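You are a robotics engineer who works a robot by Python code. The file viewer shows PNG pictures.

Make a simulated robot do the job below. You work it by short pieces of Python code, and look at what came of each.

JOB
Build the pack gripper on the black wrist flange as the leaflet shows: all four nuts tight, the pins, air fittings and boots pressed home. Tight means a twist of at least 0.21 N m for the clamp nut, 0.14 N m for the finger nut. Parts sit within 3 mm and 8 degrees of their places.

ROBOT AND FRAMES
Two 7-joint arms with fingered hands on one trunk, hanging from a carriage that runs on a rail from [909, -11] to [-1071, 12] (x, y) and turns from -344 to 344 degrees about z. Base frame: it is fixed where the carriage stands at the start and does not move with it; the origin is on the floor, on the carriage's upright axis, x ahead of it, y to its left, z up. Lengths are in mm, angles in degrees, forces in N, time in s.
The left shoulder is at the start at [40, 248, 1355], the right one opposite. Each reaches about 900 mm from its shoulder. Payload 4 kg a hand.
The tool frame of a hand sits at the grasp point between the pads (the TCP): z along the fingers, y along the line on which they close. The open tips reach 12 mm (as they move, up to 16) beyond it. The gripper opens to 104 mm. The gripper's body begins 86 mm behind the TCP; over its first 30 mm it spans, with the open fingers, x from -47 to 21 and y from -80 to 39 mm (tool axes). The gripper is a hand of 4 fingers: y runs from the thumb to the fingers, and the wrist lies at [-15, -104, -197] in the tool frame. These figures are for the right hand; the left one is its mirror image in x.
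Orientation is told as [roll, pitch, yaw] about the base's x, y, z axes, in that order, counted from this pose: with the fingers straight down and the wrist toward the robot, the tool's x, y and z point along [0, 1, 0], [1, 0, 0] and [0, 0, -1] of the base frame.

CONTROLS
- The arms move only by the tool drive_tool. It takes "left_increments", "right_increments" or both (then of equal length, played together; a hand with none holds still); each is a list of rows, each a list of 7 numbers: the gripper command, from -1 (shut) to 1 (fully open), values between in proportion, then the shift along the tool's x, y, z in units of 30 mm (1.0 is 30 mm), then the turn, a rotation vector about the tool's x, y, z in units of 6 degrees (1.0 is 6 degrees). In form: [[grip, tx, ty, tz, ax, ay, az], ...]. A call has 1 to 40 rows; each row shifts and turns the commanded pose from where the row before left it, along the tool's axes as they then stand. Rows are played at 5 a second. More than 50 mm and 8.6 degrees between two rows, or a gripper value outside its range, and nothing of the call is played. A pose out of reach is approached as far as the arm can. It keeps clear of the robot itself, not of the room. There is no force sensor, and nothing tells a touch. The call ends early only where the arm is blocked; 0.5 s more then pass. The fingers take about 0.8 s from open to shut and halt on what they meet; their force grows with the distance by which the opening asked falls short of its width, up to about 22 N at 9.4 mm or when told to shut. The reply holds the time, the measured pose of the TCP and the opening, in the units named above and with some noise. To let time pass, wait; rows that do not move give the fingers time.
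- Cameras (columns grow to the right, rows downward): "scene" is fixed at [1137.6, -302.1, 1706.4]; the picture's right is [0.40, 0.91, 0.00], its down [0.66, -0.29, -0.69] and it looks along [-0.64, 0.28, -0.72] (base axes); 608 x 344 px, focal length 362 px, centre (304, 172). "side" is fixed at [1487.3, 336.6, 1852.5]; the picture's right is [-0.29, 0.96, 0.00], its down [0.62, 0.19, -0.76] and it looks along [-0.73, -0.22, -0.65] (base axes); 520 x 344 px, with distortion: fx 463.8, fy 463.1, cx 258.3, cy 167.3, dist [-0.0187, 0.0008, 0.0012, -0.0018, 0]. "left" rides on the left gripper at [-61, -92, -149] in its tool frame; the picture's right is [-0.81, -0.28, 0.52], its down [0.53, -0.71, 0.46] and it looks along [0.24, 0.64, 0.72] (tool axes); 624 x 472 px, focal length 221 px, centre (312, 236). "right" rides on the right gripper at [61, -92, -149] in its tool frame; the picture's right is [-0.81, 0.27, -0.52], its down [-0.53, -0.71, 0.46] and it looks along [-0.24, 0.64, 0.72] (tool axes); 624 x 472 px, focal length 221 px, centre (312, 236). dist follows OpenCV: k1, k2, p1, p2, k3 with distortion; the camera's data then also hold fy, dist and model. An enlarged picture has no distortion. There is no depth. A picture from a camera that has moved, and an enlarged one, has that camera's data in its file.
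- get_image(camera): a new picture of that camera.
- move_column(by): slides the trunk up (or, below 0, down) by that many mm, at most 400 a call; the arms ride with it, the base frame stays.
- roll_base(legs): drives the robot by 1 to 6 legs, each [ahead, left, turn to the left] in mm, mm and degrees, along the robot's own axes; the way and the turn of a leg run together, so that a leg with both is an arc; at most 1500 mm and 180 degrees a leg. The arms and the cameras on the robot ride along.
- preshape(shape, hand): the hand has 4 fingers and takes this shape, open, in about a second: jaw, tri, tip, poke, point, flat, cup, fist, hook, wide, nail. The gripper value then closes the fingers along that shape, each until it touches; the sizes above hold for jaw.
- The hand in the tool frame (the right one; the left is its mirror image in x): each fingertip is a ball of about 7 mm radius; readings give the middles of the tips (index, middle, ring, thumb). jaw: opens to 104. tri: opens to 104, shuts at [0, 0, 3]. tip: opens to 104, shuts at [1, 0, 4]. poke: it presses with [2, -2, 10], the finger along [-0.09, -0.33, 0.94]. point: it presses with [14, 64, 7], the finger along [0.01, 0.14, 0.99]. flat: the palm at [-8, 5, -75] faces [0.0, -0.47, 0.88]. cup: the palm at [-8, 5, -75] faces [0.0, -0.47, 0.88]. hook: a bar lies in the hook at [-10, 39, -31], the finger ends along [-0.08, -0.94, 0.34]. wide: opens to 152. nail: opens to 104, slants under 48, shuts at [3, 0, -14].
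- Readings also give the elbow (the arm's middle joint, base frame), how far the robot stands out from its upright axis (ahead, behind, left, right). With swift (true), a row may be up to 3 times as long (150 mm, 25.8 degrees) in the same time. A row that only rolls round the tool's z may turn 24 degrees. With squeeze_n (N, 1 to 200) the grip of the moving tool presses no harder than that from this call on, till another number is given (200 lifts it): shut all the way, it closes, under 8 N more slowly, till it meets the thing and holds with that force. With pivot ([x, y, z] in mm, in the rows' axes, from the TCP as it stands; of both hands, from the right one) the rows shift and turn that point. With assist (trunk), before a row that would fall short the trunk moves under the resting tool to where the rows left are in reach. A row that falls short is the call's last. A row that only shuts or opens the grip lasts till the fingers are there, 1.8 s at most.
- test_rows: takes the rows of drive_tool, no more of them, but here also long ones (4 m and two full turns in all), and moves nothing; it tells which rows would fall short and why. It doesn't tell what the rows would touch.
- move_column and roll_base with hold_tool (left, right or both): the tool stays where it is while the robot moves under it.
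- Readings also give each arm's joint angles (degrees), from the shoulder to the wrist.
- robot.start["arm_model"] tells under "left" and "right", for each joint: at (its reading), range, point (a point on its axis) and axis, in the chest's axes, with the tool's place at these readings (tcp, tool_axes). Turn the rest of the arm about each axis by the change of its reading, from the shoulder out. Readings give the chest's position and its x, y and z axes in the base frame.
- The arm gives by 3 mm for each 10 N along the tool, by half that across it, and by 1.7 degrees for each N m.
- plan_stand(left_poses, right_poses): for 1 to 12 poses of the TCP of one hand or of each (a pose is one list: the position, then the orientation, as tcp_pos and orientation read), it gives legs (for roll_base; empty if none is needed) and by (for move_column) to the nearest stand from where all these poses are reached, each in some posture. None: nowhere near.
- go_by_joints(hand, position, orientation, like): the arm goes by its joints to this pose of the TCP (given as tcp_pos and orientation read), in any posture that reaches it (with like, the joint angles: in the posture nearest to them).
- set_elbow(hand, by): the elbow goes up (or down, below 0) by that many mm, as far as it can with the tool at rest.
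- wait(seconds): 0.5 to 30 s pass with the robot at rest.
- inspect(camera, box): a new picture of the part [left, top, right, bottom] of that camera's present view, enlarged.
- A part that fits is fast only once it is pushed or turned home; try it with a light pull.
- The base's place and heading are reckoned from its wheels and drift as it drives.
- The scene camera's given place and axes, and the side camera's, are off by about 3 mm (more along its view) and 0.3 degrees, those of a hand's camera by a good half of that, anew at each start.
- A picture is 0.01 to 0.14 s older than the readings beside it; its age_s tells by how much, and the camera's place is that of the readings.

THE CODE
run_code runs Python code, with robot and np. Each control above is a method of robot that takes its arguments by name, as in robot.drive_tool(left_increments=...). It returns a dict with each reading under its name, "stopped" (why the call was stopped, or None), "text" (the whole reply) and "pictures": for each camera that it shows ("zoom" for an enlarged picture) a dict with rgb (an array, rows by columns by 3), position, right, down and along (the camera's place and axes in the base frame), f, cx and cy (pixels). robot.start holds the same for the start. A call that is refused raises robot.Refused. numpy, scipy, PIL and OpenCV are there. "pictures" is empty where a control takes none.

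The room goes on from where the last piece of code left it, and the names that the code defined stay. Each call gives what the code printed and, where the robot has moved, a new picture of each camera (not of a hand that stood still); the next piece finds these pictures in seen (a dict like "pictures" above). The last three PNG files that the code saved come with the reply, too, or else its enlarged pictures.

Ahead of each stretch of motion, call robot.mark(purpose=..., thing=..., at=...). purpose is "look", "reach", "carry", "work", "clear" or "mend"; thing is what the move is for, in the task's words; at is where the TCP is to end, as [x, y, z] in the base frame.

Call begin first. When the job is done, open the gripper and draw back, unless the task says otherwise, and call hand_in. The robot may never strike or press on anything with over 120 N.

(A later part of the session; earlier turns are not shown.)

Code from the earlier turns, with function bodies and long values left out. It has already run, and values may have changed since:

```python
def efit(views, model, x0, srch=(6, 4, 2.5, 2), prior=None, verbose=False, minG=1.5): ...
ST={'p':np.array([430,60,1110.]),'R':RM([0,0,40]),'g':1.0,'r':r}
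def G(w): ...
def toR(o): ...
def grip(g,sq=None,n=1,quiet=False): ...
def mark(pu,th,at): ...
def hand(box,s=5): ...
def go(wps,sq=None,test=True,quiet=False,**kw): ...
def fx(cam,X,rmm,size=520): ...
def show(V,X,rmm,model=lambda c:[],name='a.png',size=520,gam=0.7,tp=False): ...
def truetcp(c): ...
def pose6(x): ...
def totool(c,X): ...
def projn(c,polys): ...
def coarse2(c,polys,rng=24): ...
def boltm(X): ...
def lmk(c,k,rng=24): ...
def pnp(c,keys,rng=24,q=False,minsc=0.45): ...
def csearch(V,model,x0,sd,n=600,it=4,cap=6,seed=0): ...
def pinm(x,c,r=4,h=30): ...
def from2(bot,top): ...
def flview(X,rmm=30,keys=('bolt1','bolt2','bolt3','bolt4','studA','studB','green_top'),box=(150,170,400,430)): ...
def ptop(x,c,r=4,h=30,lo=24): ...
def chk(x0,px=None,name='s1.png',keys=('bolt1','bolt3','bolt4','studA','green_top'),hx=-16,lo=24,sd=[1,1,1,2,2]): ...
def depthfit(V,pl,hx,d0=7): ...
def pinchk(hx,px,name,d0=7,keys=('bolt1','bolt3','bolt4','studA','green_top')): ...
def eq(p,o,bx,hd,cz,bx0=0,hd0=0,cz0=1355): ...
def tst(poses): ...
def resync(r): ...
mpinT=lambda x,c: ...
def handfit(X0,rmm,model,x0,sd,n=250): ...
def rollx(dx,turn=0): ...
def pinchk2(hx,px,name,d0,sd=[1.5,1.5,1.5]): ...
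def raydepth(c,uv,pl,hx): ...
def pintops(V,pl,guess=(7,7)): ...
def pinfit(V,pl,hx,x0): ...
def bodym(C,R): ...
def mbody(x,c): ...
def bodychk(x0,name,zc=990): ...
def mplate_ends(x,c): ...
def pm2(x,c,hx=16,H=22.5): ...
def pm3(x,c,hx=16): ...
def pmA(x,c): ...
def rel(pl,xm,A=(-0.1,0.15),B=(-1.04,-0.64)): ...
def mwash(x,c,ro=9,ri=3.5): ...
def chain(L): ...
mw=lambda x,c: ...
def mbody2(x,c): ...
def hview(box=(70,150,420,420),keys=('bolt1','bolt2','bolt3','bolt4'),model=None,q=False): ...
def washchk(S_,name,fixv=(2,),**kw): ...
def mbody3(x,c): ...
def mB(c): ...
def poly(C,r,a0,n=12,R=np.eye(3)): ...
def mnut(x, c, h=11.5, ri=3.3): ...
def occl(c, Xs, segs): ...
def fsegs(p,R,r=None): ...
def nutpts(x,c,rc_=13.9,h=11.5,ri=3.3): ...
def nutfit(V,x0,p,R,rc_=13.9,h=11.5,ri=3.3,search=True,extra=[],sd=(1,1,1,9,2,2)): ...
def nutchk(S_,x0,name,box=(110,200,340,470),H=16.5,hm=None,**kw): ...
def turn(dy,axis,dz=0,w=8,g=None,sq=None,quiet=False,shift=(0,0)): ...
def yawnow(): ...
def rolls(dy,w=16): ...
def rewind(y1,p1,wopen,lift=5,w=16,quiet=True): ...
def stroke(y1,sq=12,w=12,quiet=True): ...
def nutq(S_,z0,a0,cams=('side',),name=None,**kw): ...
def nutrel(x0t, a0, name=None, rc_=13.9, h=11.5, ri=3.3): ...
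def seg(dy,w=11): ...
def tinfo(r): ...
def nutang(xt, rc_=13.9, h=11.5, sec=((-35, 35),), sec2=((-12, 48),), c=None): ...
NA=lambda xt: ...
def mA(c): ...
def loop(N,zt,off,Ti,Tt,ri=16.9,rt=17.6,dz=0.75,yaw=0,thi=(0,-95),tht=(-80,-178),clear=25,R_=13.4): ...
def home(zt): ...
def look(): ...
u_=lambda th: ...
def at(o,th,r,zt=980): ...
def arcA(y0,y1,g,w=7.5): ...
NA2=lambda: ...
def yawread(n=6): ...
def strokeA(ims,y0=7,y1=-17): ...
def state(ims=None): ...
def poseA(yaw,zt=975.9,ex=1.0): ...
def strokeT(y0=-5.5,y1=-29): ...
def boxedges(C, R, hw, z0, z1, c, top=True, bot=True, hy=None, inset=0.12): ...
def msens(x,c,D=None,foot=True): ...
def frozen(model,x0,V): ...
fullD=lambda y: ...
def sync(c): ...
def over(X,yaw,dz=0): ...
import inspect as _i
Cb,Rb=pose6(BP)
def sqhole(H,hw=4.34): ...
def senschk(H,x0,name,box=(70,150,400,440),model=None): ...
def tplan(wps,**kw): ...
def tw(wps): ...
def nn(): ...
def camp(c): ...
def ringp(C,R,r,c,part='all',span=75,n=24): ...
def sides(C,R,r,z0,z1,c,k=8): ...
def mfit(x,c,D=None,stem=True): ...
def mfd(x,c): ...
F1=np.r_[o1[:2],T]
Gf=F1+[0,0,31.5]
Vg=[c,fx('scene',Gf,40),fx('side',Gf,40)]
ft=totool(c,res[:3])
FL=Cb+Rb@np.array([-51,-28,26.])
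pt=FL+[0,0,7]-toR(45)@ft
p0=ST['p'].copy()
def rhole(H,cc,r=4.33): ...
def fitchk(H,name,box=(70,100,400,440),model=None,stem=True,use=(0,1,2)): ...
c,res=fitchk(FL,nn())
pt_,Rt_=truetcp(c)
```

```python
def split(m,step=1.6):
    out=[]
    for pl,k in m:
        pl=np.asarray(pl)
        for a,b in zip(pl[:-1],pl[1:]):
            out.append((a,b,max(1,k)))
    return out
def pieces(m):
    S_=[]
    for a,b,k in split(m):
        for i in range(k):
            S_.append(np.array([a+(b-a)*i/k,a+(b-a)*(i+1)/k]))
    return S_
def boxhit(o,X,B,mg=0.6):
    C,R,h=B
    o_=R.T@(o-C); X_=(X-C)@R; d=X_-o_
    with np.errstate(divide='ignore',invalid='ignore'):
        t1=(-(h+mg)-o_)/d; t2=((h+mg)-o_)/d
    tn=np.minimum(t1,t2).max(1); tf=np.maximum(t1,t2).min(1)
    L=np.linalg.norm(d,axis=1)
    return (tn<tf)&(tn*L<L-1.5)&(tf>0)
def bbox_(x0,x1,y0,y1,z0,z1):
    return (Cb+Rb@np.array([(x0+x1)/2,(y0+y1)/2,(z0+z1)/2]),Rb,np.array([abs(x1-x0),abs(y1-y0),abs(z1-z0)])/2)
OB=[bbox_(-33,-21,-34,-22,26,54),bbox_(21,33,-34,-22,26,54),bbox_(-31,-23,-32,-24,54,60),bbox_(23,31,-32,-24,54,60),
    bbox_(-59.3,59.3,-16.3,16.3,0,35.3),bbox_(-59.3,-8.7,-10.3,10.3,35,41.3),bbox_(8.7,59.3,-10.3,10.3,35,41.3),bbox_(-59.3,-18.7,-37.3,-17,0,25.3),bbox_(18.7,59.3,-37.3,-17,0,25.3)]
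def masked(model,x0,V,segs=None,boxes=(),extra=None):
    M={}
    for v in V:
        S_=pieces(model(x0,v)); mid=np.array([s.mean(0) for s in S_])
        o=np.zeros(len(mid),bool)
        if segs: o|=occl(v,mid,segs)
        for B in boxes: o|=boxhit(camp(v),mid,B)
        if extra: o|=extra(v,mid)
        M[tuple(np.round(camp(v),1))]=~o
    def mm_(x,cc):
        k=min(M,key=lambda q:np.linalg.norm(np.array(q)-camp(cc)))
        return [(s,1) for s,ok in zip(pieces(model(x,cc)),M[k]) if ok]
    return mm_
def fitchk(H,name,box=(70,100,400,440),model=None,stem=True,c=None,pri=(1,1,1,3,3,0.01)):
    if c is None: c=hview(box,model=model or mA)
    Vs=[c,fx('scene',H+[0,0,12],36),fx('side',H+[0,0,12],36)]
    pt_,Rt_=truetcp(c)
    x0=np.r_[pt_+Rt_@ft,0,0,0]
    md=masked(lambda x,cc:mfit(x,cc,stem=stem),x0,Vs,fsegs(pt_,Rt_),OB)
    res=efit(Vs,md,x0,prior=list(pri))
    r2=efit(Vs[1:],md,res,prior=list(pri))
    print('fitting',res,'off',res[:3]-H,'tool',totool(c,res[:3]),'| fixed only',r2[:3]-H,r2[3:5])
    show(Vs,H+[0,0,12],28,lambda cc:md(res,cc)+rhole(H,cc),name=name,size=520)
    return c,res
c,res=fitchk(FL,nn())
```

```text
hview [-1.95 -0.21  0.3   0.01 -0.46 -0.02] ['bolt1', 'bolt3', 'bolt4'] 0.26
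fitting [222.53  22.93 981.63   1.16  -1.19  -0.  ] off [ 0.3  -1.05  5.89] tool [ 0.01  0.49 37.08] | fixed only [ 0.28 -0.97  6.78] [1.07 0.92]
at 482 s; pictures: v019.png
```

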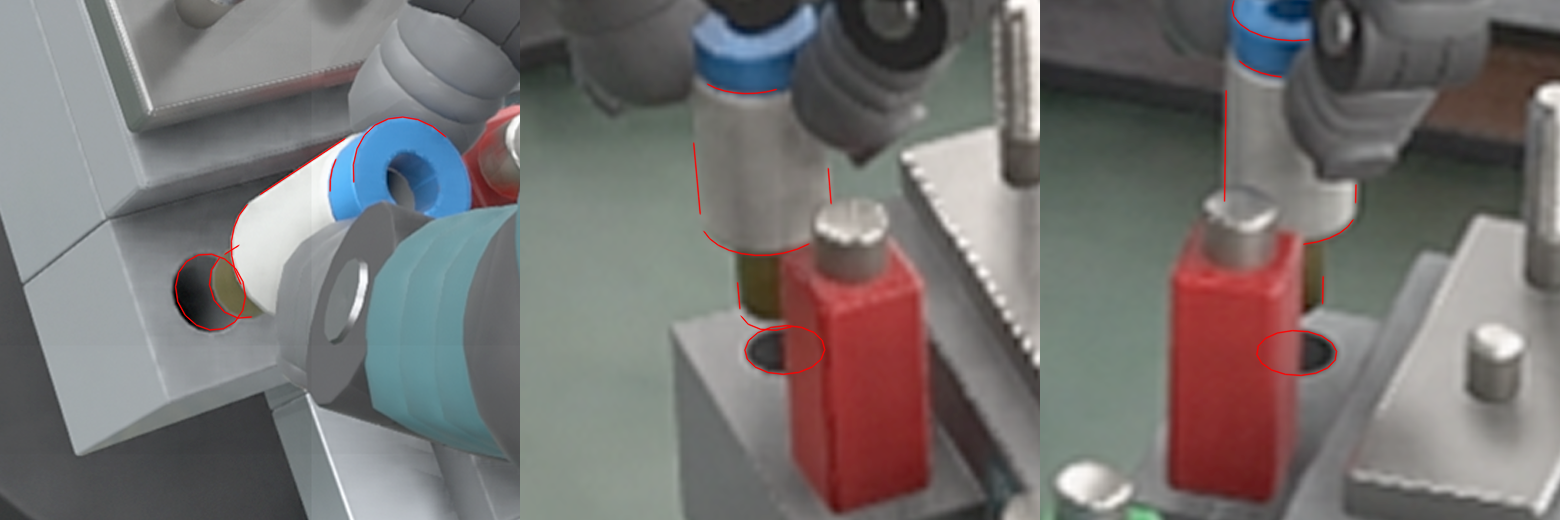

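```python
ft=totool(c,res[:3]+[0,0,0.4])
p1=ST['p']+[-0.25,0.9,-5.0]
go([(p1,45,-1)])
c,res=fitchk(FL,nn())
```

```text
t 482.6 tcp [224.3, 23.4, 1012.8] [-0.2, -0.4, 45.0] err [ 1.3 -2.1  0.4] w 8.5 | q [-34.2, 30.6, -61.4, 133.0, -39.6, -60.6, 39.2] elbow [96.0, -409.1, 1231.1]
   tips [[0.2, 11.2, 3.7], [-7.8, -1.7, -59.5], [-24.7, -4.8, -65.1], [0.1, -11.8, 3.5]] chest [109.7, -1.1, 1483.6] stopped: None
hview [-1.97 -0.39  0.43  0.   -0.47 -0.03] ['bolt3', 'bolt4'] 0.23
fitting [223.08  24.19 976.56   1.22  -1.53  -0.  ] off [0.85 0.22 0.82] tool [-0.05  0.46 36.99] | fixed only [1.   0.01 1.46] [ 0.86 -0.26]
at 483 s; pictures: scene, right, side, v020.png
```

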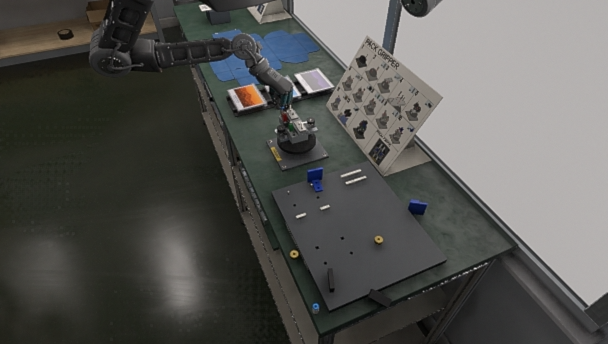

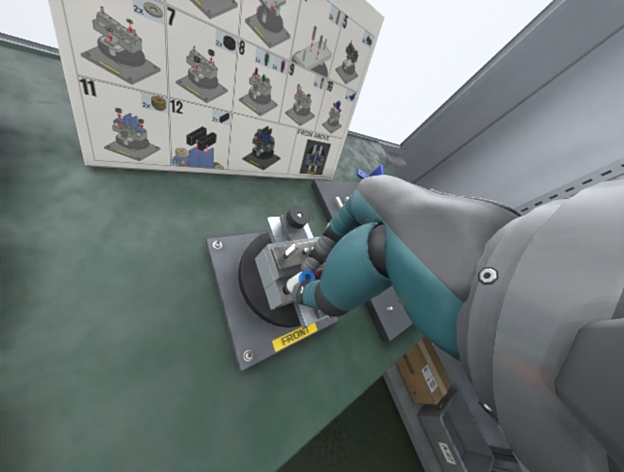

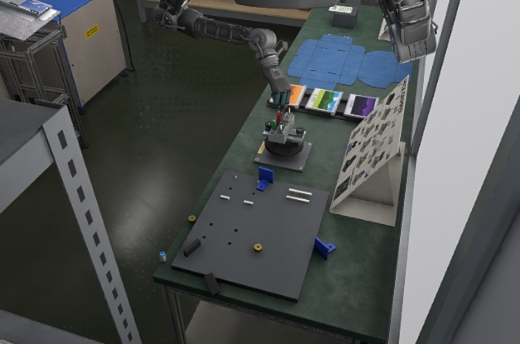

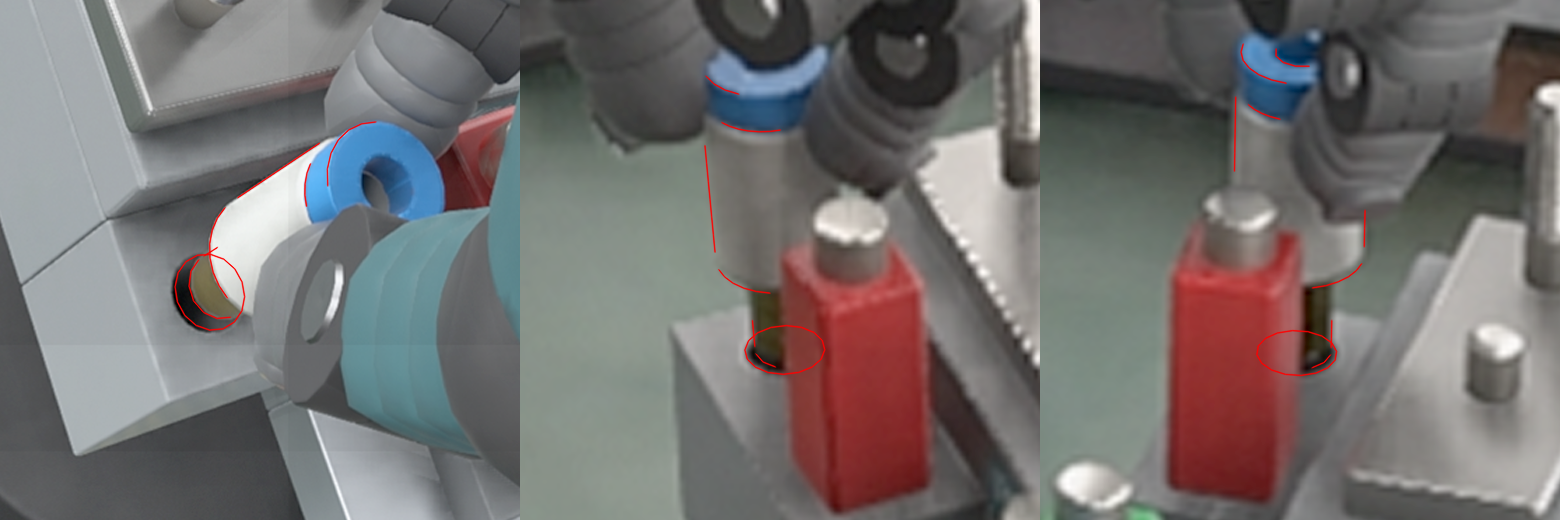

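```python
p0=ST['p'].copy()
go([(p0+[-0.85,-0.1,-0.3],None,-1),(p0+[-0.85,-0.1,-4.2],None,-1)],v=2.0,blend=0.5)
c,res=fitchk(FL,nn(),stem=False)
```

```text
t 483.8 tcp [221.9, 23.7, 1009.0] [-0.2, -0.4, 45.0] err [-0.3 -1.7  0.8] w 7.3 | q [-34.3, 30.5, -61.4, 132.1, -40.1, -60.0, 39.8] elbow [94.6, -406.6, 1232.5]
   tips [[1.0, 9.0, 3.5], [-7.8, -1.7, -59.5], [-24.7, -4.8, -65.1], [0.5, -9.9, 2.7]] chest [109.8, -1.1, 1483.6] stopped: None
hview [-1.72  0.33 -0.14 -0.01 -0.33 -0.01] ['bolt1', 'bolt3', 'bolt4'] 0.22
fitting [221.98  23.72 971.16  -0.89  -2.52  -0.  ] off [-0.25 -0.26 -4.58] tool [-1.27  0.43 37.49] | fixed only [ 0.66 -0.15 -4.05] [-0.56 -2.83]
at 484 s; pictures: scene, right, side, v021.png
```

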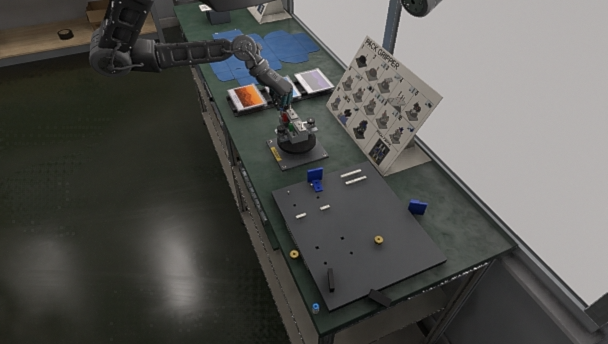

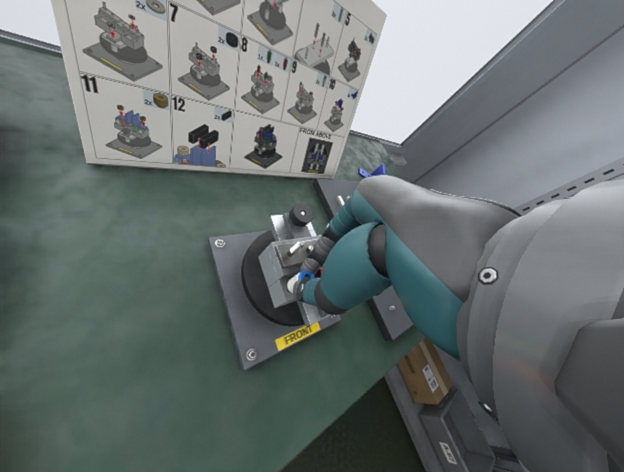

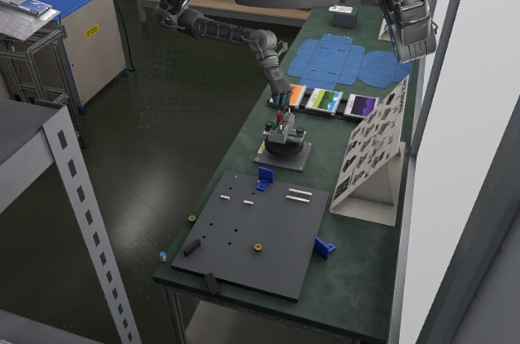

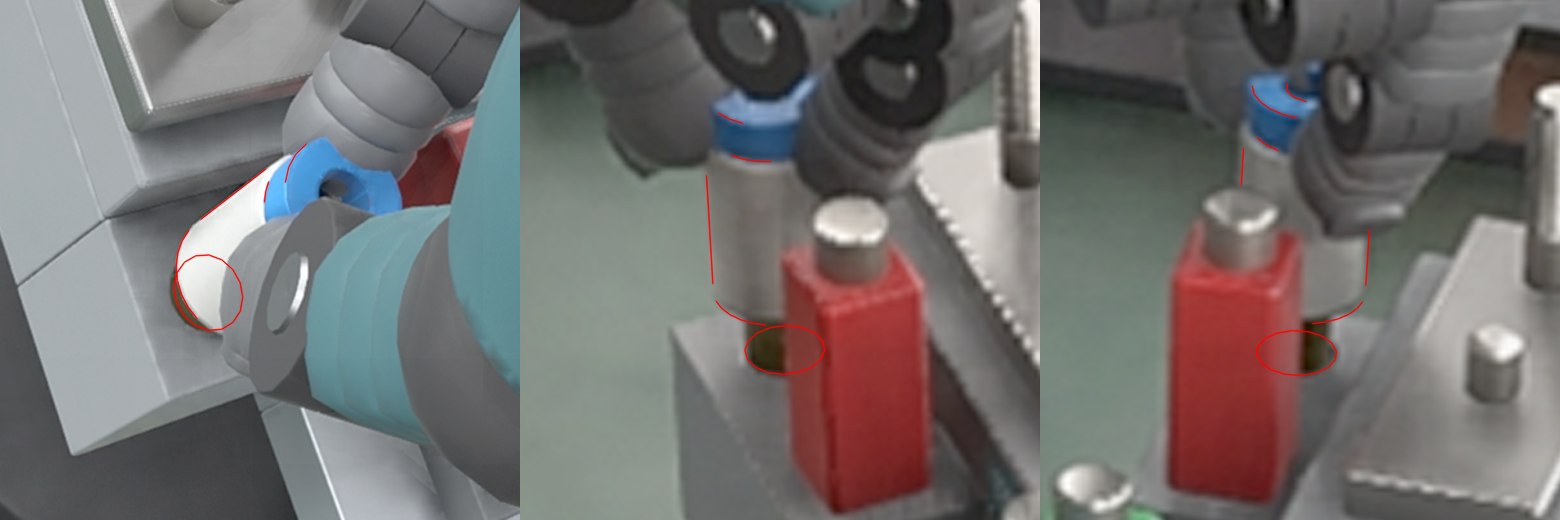

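```python
ft=totool(c,res[:3]); ft[0]=0
p0=ST['p'].copy()
mark('work','air fitting',p0+[1,0,-9])
go([(p0+[0.8,-0.2,-3],None,-1),(p0+[0.8,-0.3,-9.0],None,-1)],v=2.0,blend=0.5)
c,res=fitchk(FL,nn(),stem=False)
```

```text
t 485.1 tcp [223.5, 24.9, 1001.1] [-0.2, -0.4, 45.0] err [ 0.5 -0.2  1.9] w 7.2 | q [-33.9, 30.4, -61.0, 130.8, -39.7, -58.9, 40.3] elbow [96.4, -402.6, 1231.5]
   tips [[1.0, 9.0, 3.5], [-7.8, -1.7, -59.5], [-24.7, -4.8, -65.1], [1.0, -11.0, 3.4]] chest [109.7, -1.3, 1483.6] stopped: None
hview [-1.48 -0.2   0.57  0.01 -0.38 -0.01] ['bolt3', 'bolt4'] 0.21
fitting [222.47  23.93 963.17  -0.58  -0.91  -0.  ] off [  0.25  -0.05 -12.57] tool [-0.67 -0.45 37.5 ] | fixed only [  1.26  -0.37 -12.49] [-1.07 -2.08]
at 485 s; pictures: scene, right, side, v022.png
```

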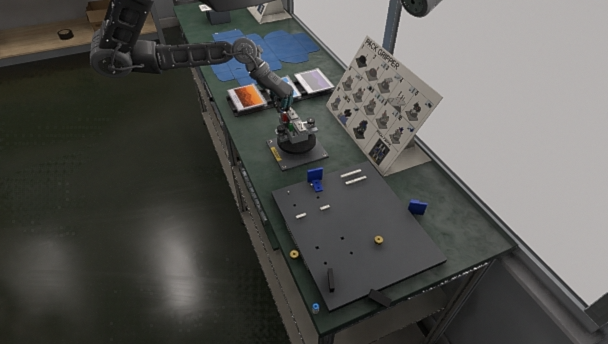

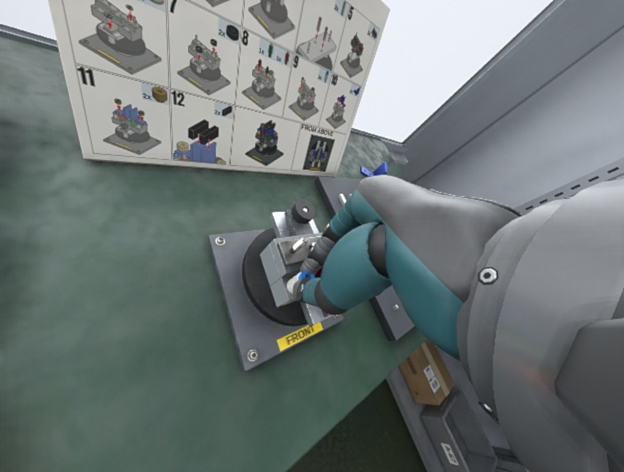

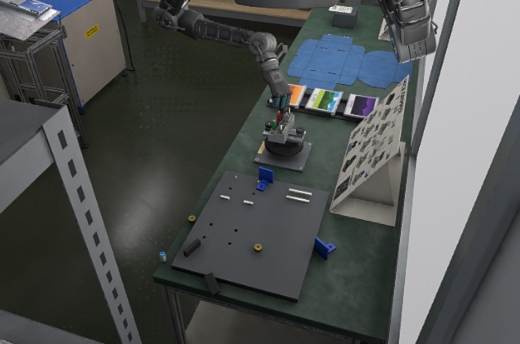

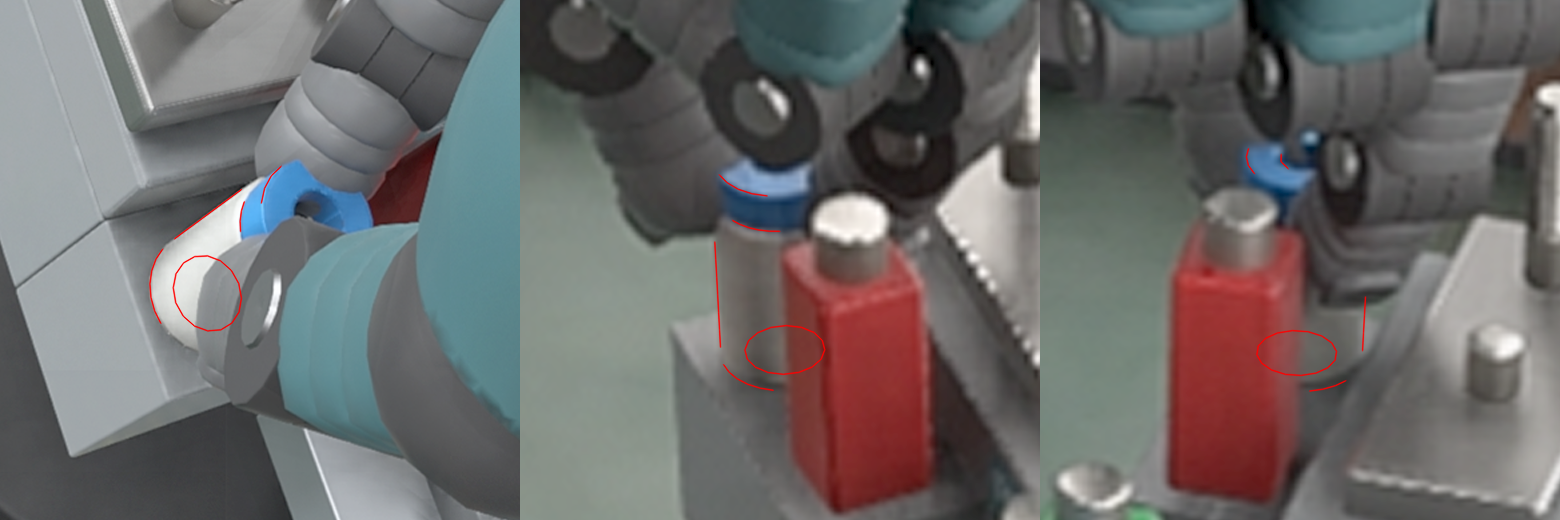

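```python
ft=totool(c,res[:3])
res0=res.copy(); c0=c
p0=ST['p'].copy()
go([(p0+[-0.7,-0.7,-5.5],None,-1)],v=2.0,sq=18)
c,res=fitchk(FL,nn(),stem=False,pri=(1,1,3,3,3,0.01))
```

```text
t 486.1 tcp [222.8, 28.0, 1000.2] [0.3, -0.5, 45.0] err [0.5 3.6 6.5] w 6.4 | q [-33.2, 30.6, -61.7, 130.5, -39.7, -58.8, 41.2] elbow [97.4, -407.2, 1231.5]
   tips [[0.5, 6.5, 3.1], [-7.8, -1.7, -59.5], [-24.7, -4.8, -65.1], [-0.9, -9.9, 2.2]] chest [109.5, -0.9, 1484.1] stopped: None
hview [-2.09  0.42  0.31 -0.02 -0.43 -0.01] ['bolt1', 'bolt3', 'bolt4'] 0.17
fitting [219.9   26.8  963.74   0.08  -0.68  -0.  ] off [ -2.33   2.82 -12.01] tool [-0.49 -0.98 36.33] | fixed only [ -2.62   1.31 -12.63] [-0.51 -2.21]
at 486 s; pictures: scene, side, v023.png
```

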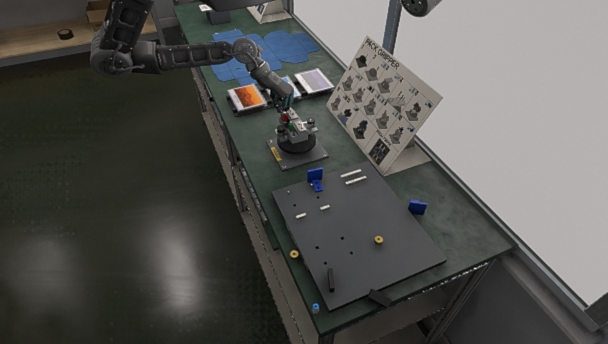

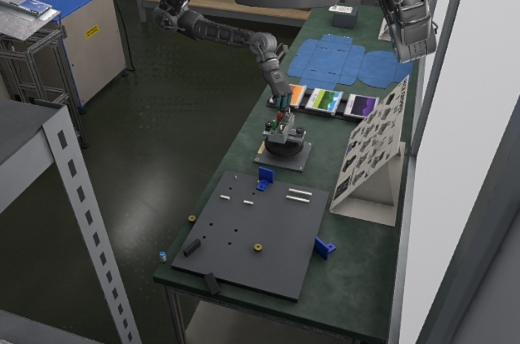

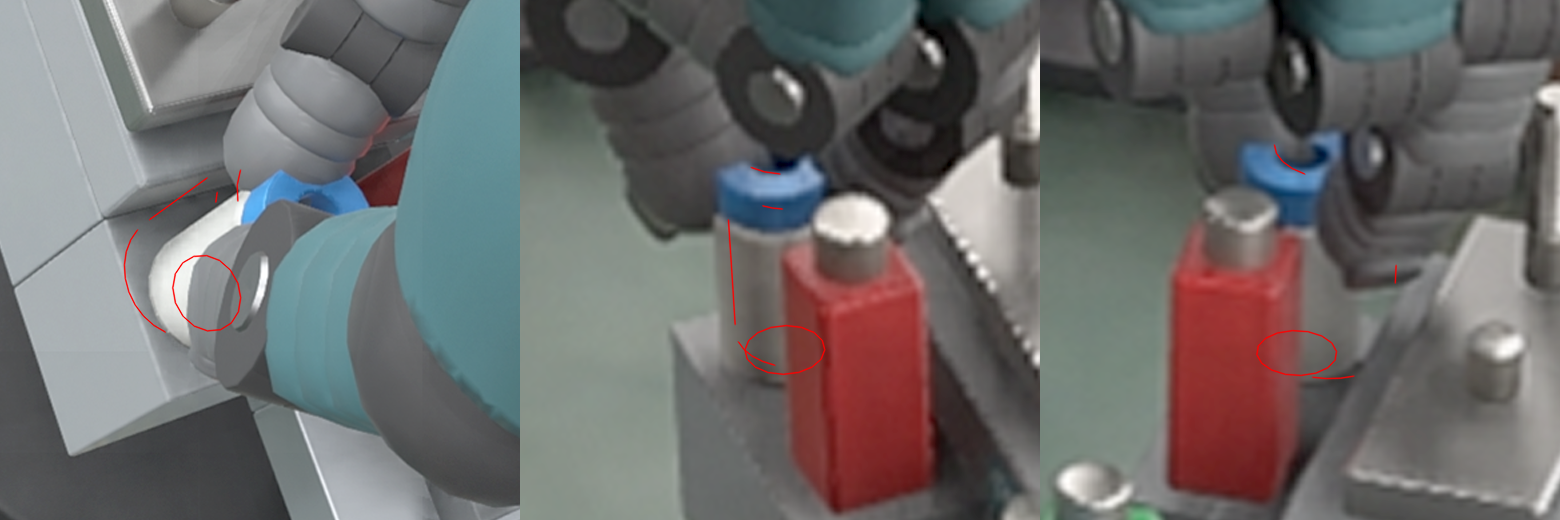

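```python
def fitdepth(H,name,c=None,box=(70,100,400,440),model=None,z0=-12):
    if c is None: c=hview(box,model=model or mA)
    Vs=[c,fx('scene',H+[0,0,12],36),fx('side',H+[0,0,12],36)]
    pt_,Rt_=truetcp(c)
    x0=np.r_[H+[0,0,z0],0,0,0]
    md=masked(lambda x,cc:mfit(x,cc,stem=False),x0,Vs,fsegs(pt_,Rt_),OB)
    # pivot about the hole's mouth
    def md2(y,cc):
        C,R=pose6(np.r_[0,0,0,y[1],y[2],0]); return md(np.r_[H+R@np.array([0,0,y[0]])+[y[3],y[4],0],y[1],y[2],0],cc)
    y=efit(Vs,md2,np.array([z0,0,0,0,0.]),prior=[3,2,2,0.15,0.15])
    ys_=[efit([v],md2,y,prior=[3,0.3,0.3,0.05,0.05])[0] for v in Vs]
    print('depth',y,'by view',np.round(ys_,2))
    show(Vs,H+[0,0,12],22,lambda cc:md2(y,cc),name=name,size=600)
    return c,y
c,y=fitdepth(FL,nn(),c=c)
```

```text
depth [-12.42   0.14  -0.27  -0.07   0.11] by view [-12.45 -12.48 -11.9 ]
at 486 s; pictures: v024.png
```

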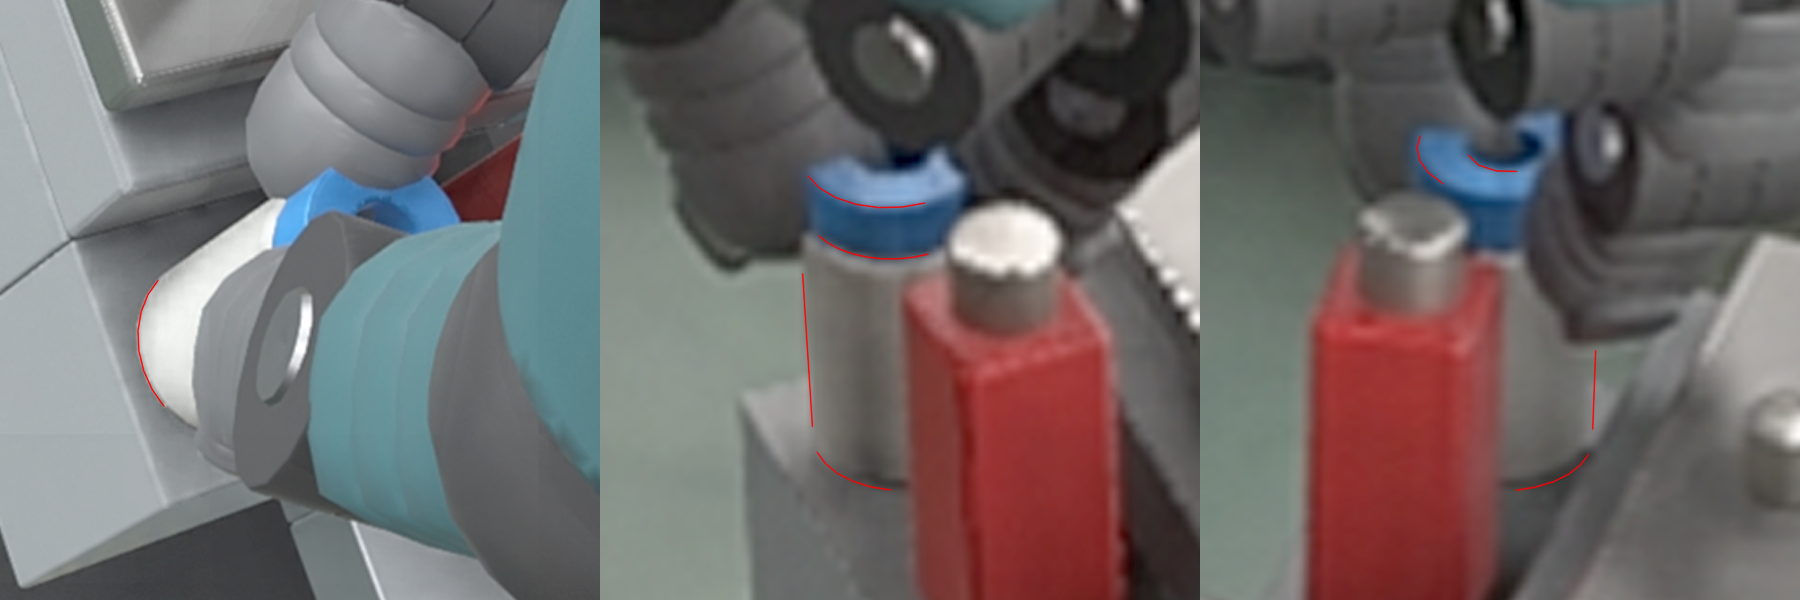

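```python
p0=ST['p'].copy()
go([(p0+[0.5,0,4.2],None,-1)],v=3.0,sq=5)
c,y=fitdepth(FL,nn())
print(totool(c,FL+[0,0,20]))
```

```text
t 487.2 tcp [221.5, 26.1, 999.0] [0.1, -0.4, 45.0] err [-1.3  1.7  1.1] w 7.6 | q [-33.3, 30.7, -61.6, 130.6, -39.6, -59.0, 41.0] elbow [100.0, -407.1, 1229.7]
   tips [[1.9, 6.3, 3.2], [-8.2, -2.4, -57.2], [-24.7, -4.8, -65.1], [-0.9, -9.9, 2.2]] chest [109.4, -0.9, 1483.9] stopped: None
hview [-1.99 -0.74  0.36 -0.02 -0.42 -0.01] ['bolt3', 'bolt4'] 0.22
depth [-12.47  -0.09  -0.31  -0.03   0.06] by view [-12.49 -12.54 -11.57]
[-2.66  0.3   4.4 ]
at 487 s; pictures: scene, side, v025.png
```

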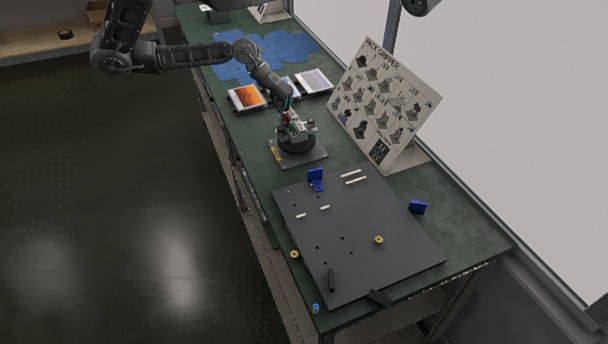

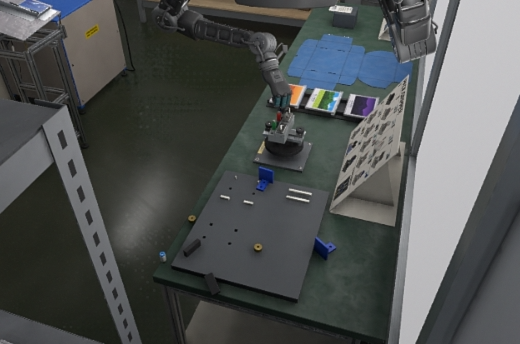

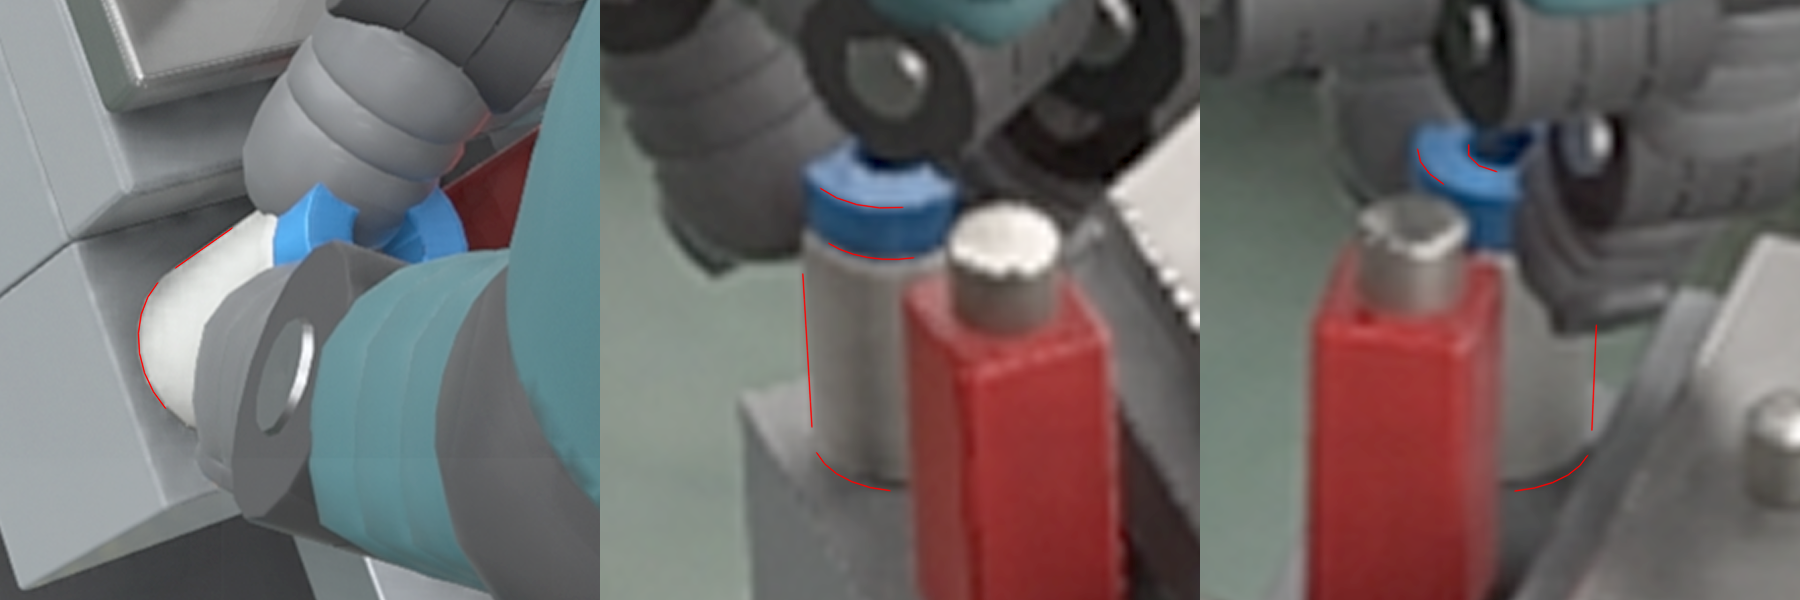

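```python
p0=ST['p'].copy()
go([(p0+[0.6,-0.8,0],None,G(18))],quiet=False)
c=hview((70,100,400,440),model=mA)
print(totool(c,FL+[0,0,18.7]),truetcp(c)[0])
show([c,fx('scene',FL+[0,0,12],36),fx('side',FL+[0,0,12],36)],FL+[0,0,14],26,name=nn(),size=520)
```

```text
t 487.9 tcp [222.4, 24.1, 998.1] [0.1, -0.3, 45.0] err [-1.   0.5  0.2] w 13.7 | q [-33.2, 30.8, -61.5, 130.4, -39.5, -58.9, 41.0] elbow [100.0, -407.1, 1229.7]
   tips [[1.7, 10.4, 3.0], [-7.7, -3.3, -58.1], [-24.7, -4.8, -65.1], [-0.5, -13.6, 2.6]] chest [109.6, -0.9, 1483.9] stopped: None
hview [-1.34  0.58  0.48  0.   -0.45  0.02] ['bolt3', 'bolt4'] 0.2
[-1.82  0.12  4.34] [220.81  25.16 998.77]
at 488 s; pictures: scene, right, side, v026.png
```

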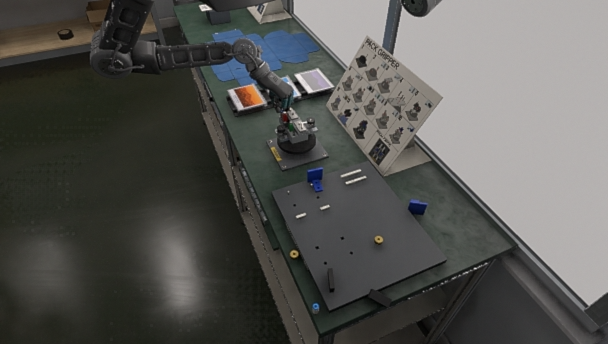

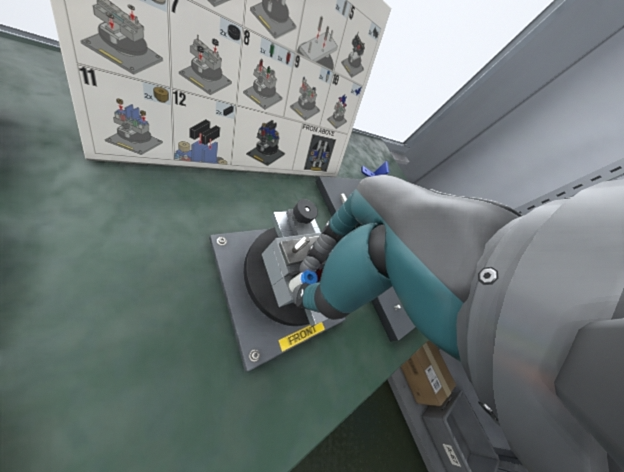

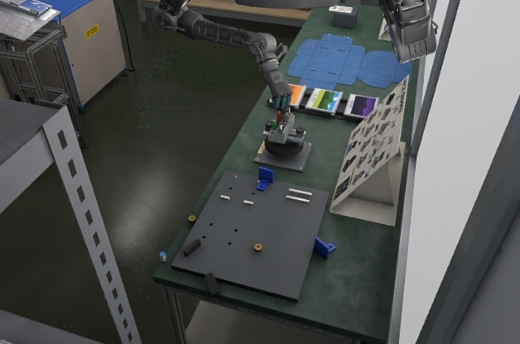

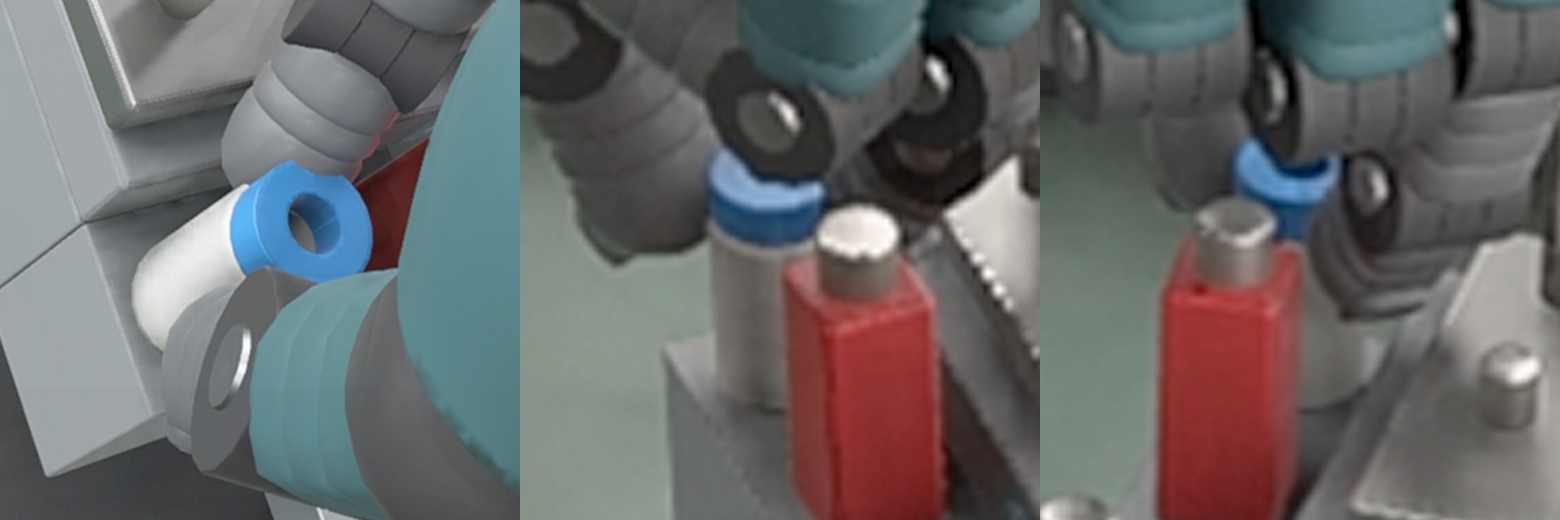

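```python
p0=ST['p'].copy()
p1=p0+[2.3,-0.6,-1.2]
go([(p1,None,G(18))],sq=4,quiet=True)
grip(-1,4,n=2)
c=hview((70,100,400,440),model=mA); print(totool(c,FL+[0,0,18.7]),truetcp(c)[0])
go([(p1+[0,0,2.6],None,-1)],v=2)
c,y=fitdepth(FL,nn())
print(totool(c,FL+[0,0,18.7]),truetcp(c)[0])
```

```text
t 489.9 tcp [227.9, 21.5, 996.0] [-0.2, -0.1, 44.9] err [ 2.2 -1.5 -0.7] w 6.0 | q [-32.9, 31.1, -61.0, 130.3, -39.0, -58.7, 41.1] elbow [102.0, -408.1, 1233.2]
   tips [[1.8, 8.8, 4.3], [-9.0, -4.0, -50.0], [-25.4, -6.9, -58.0], [0.7, -10.5, 2.9]] chest [109.7, -1.2, 1483.9] stopped: None
hview [-2.26  0.43  0.38  0.01 -0.44  0.  ] ['bolt3', 'bolt4'] 0.24
[ 3.43 -0.46  1.9 ] [224.95  21.87 996.37]
t 491.1 tcp [227.1, 22.3, 997.4] [-0.2, -0.1, 44.9] err [ 1.4 -0.7 -1.9] w 5.1 | q [-32.9, 31.1, -61.0, 130.5, -38.9, -58.9, 40.9] elbow [102.0, -408.1, 1233.2]
   tips [[0.9, 7.7, 4.0], [-8.2, -2.6, -54.5], [-25.0, -6.2, -61.3], [0.7, -10.5, 2.9]] chest [109.7, -1.3, 1483.9] stopped: None
hview [-2.37 -0.51  1.83 -0.02 -0.68  0.  ] ['bolt1', 'bolt3', 'bolt4'] 0.28
depth [-11.89  -0.27  -0.87  -0.25  -0.29] by view [-11.93 -11.65 -11.77]
[3.16 0.04 4.32] [224.36  21.71 998.8 ]
at 491 s; pictures: scene, right, side, v027.png
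```

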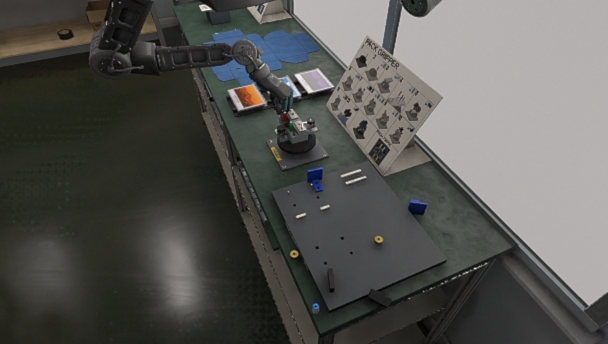

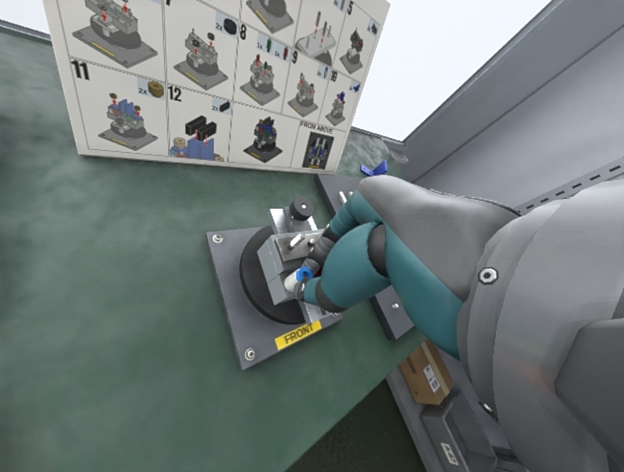

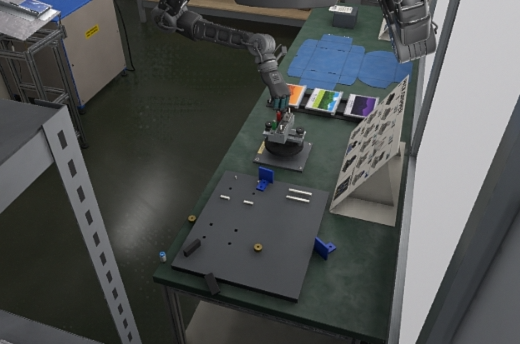

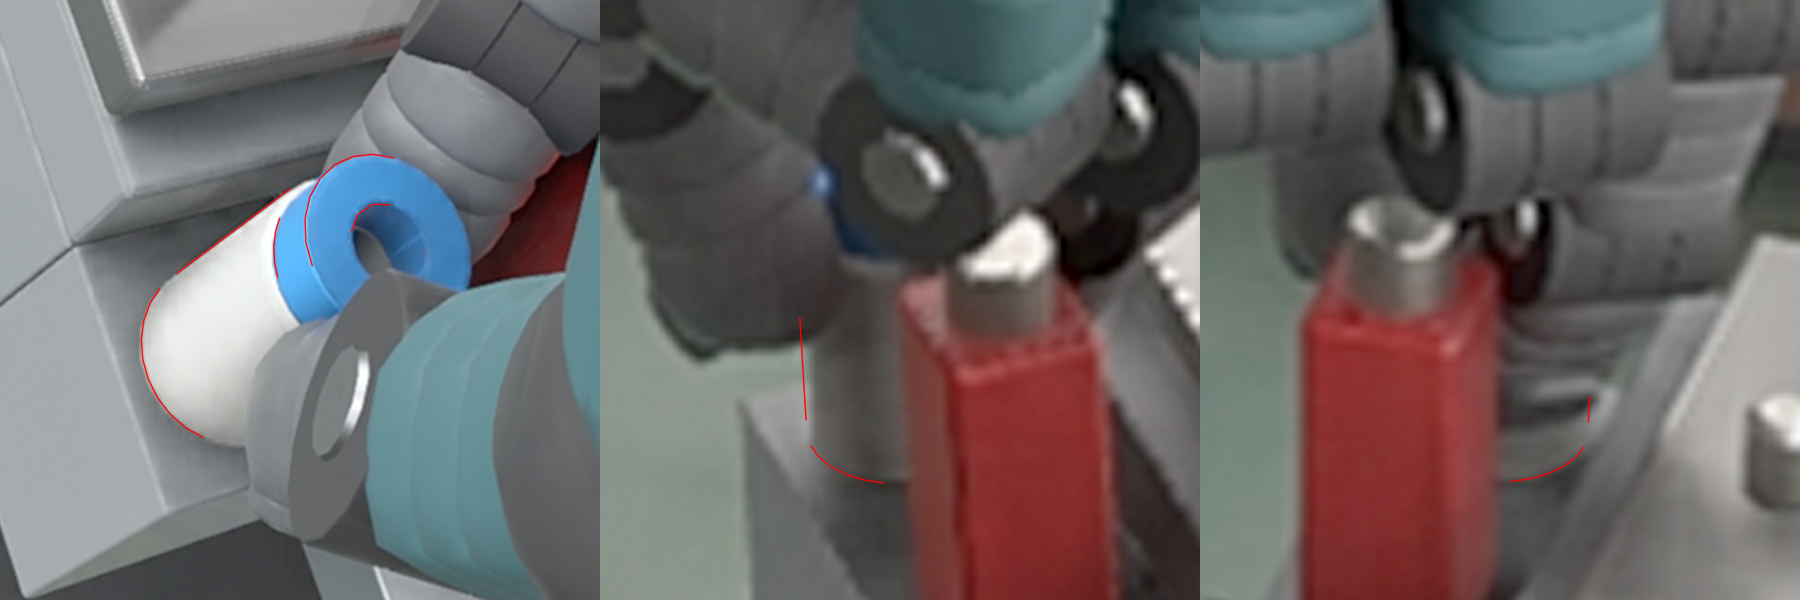

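```python
p0=ST['p'].copy()
go([(p0+[-1.0,0.8,3.0],None,-1)],v=2)
c,y=fitdepth(FL,nn())
print(totool(c,FL+[0,0,18.7]),truetcp(c)[0])
```

```text
t 491.9 tcp [226.1, 22.4, 1001.0] [-0.2, -0.2, 44.9] err [ 1.4 -1.4 -1.3] w 5.6 | q [-33.2, 31.1, -61.2, 131.1, -39.2, -59.3, 40.7] elbow [102.0, -408.7, 1232.8]
   tips [[1.4, 9.9, 4.2], [-8.6, -3.5, -55.4], [-25.2, -5.5, -62.5], [-0.7, -10.7, 3.0]] chest [109.9, -1.3, 1484.0] stopped: None
hview [-1.85 -0.63  0.72  0.01 -0.45 -0.03] ['bolt1', 'bolt3', 'bolt4'] 0.26
depth [-12.53  -0.34  -0.7    0.04   0.05] by view [-12.52 -12.65 -11.4 ]
[ 3.24 -0.52  7.3 ] [ 224.78   22.05 1001.78]
at 492 s; pictures: scene, right, side, v028.png
```

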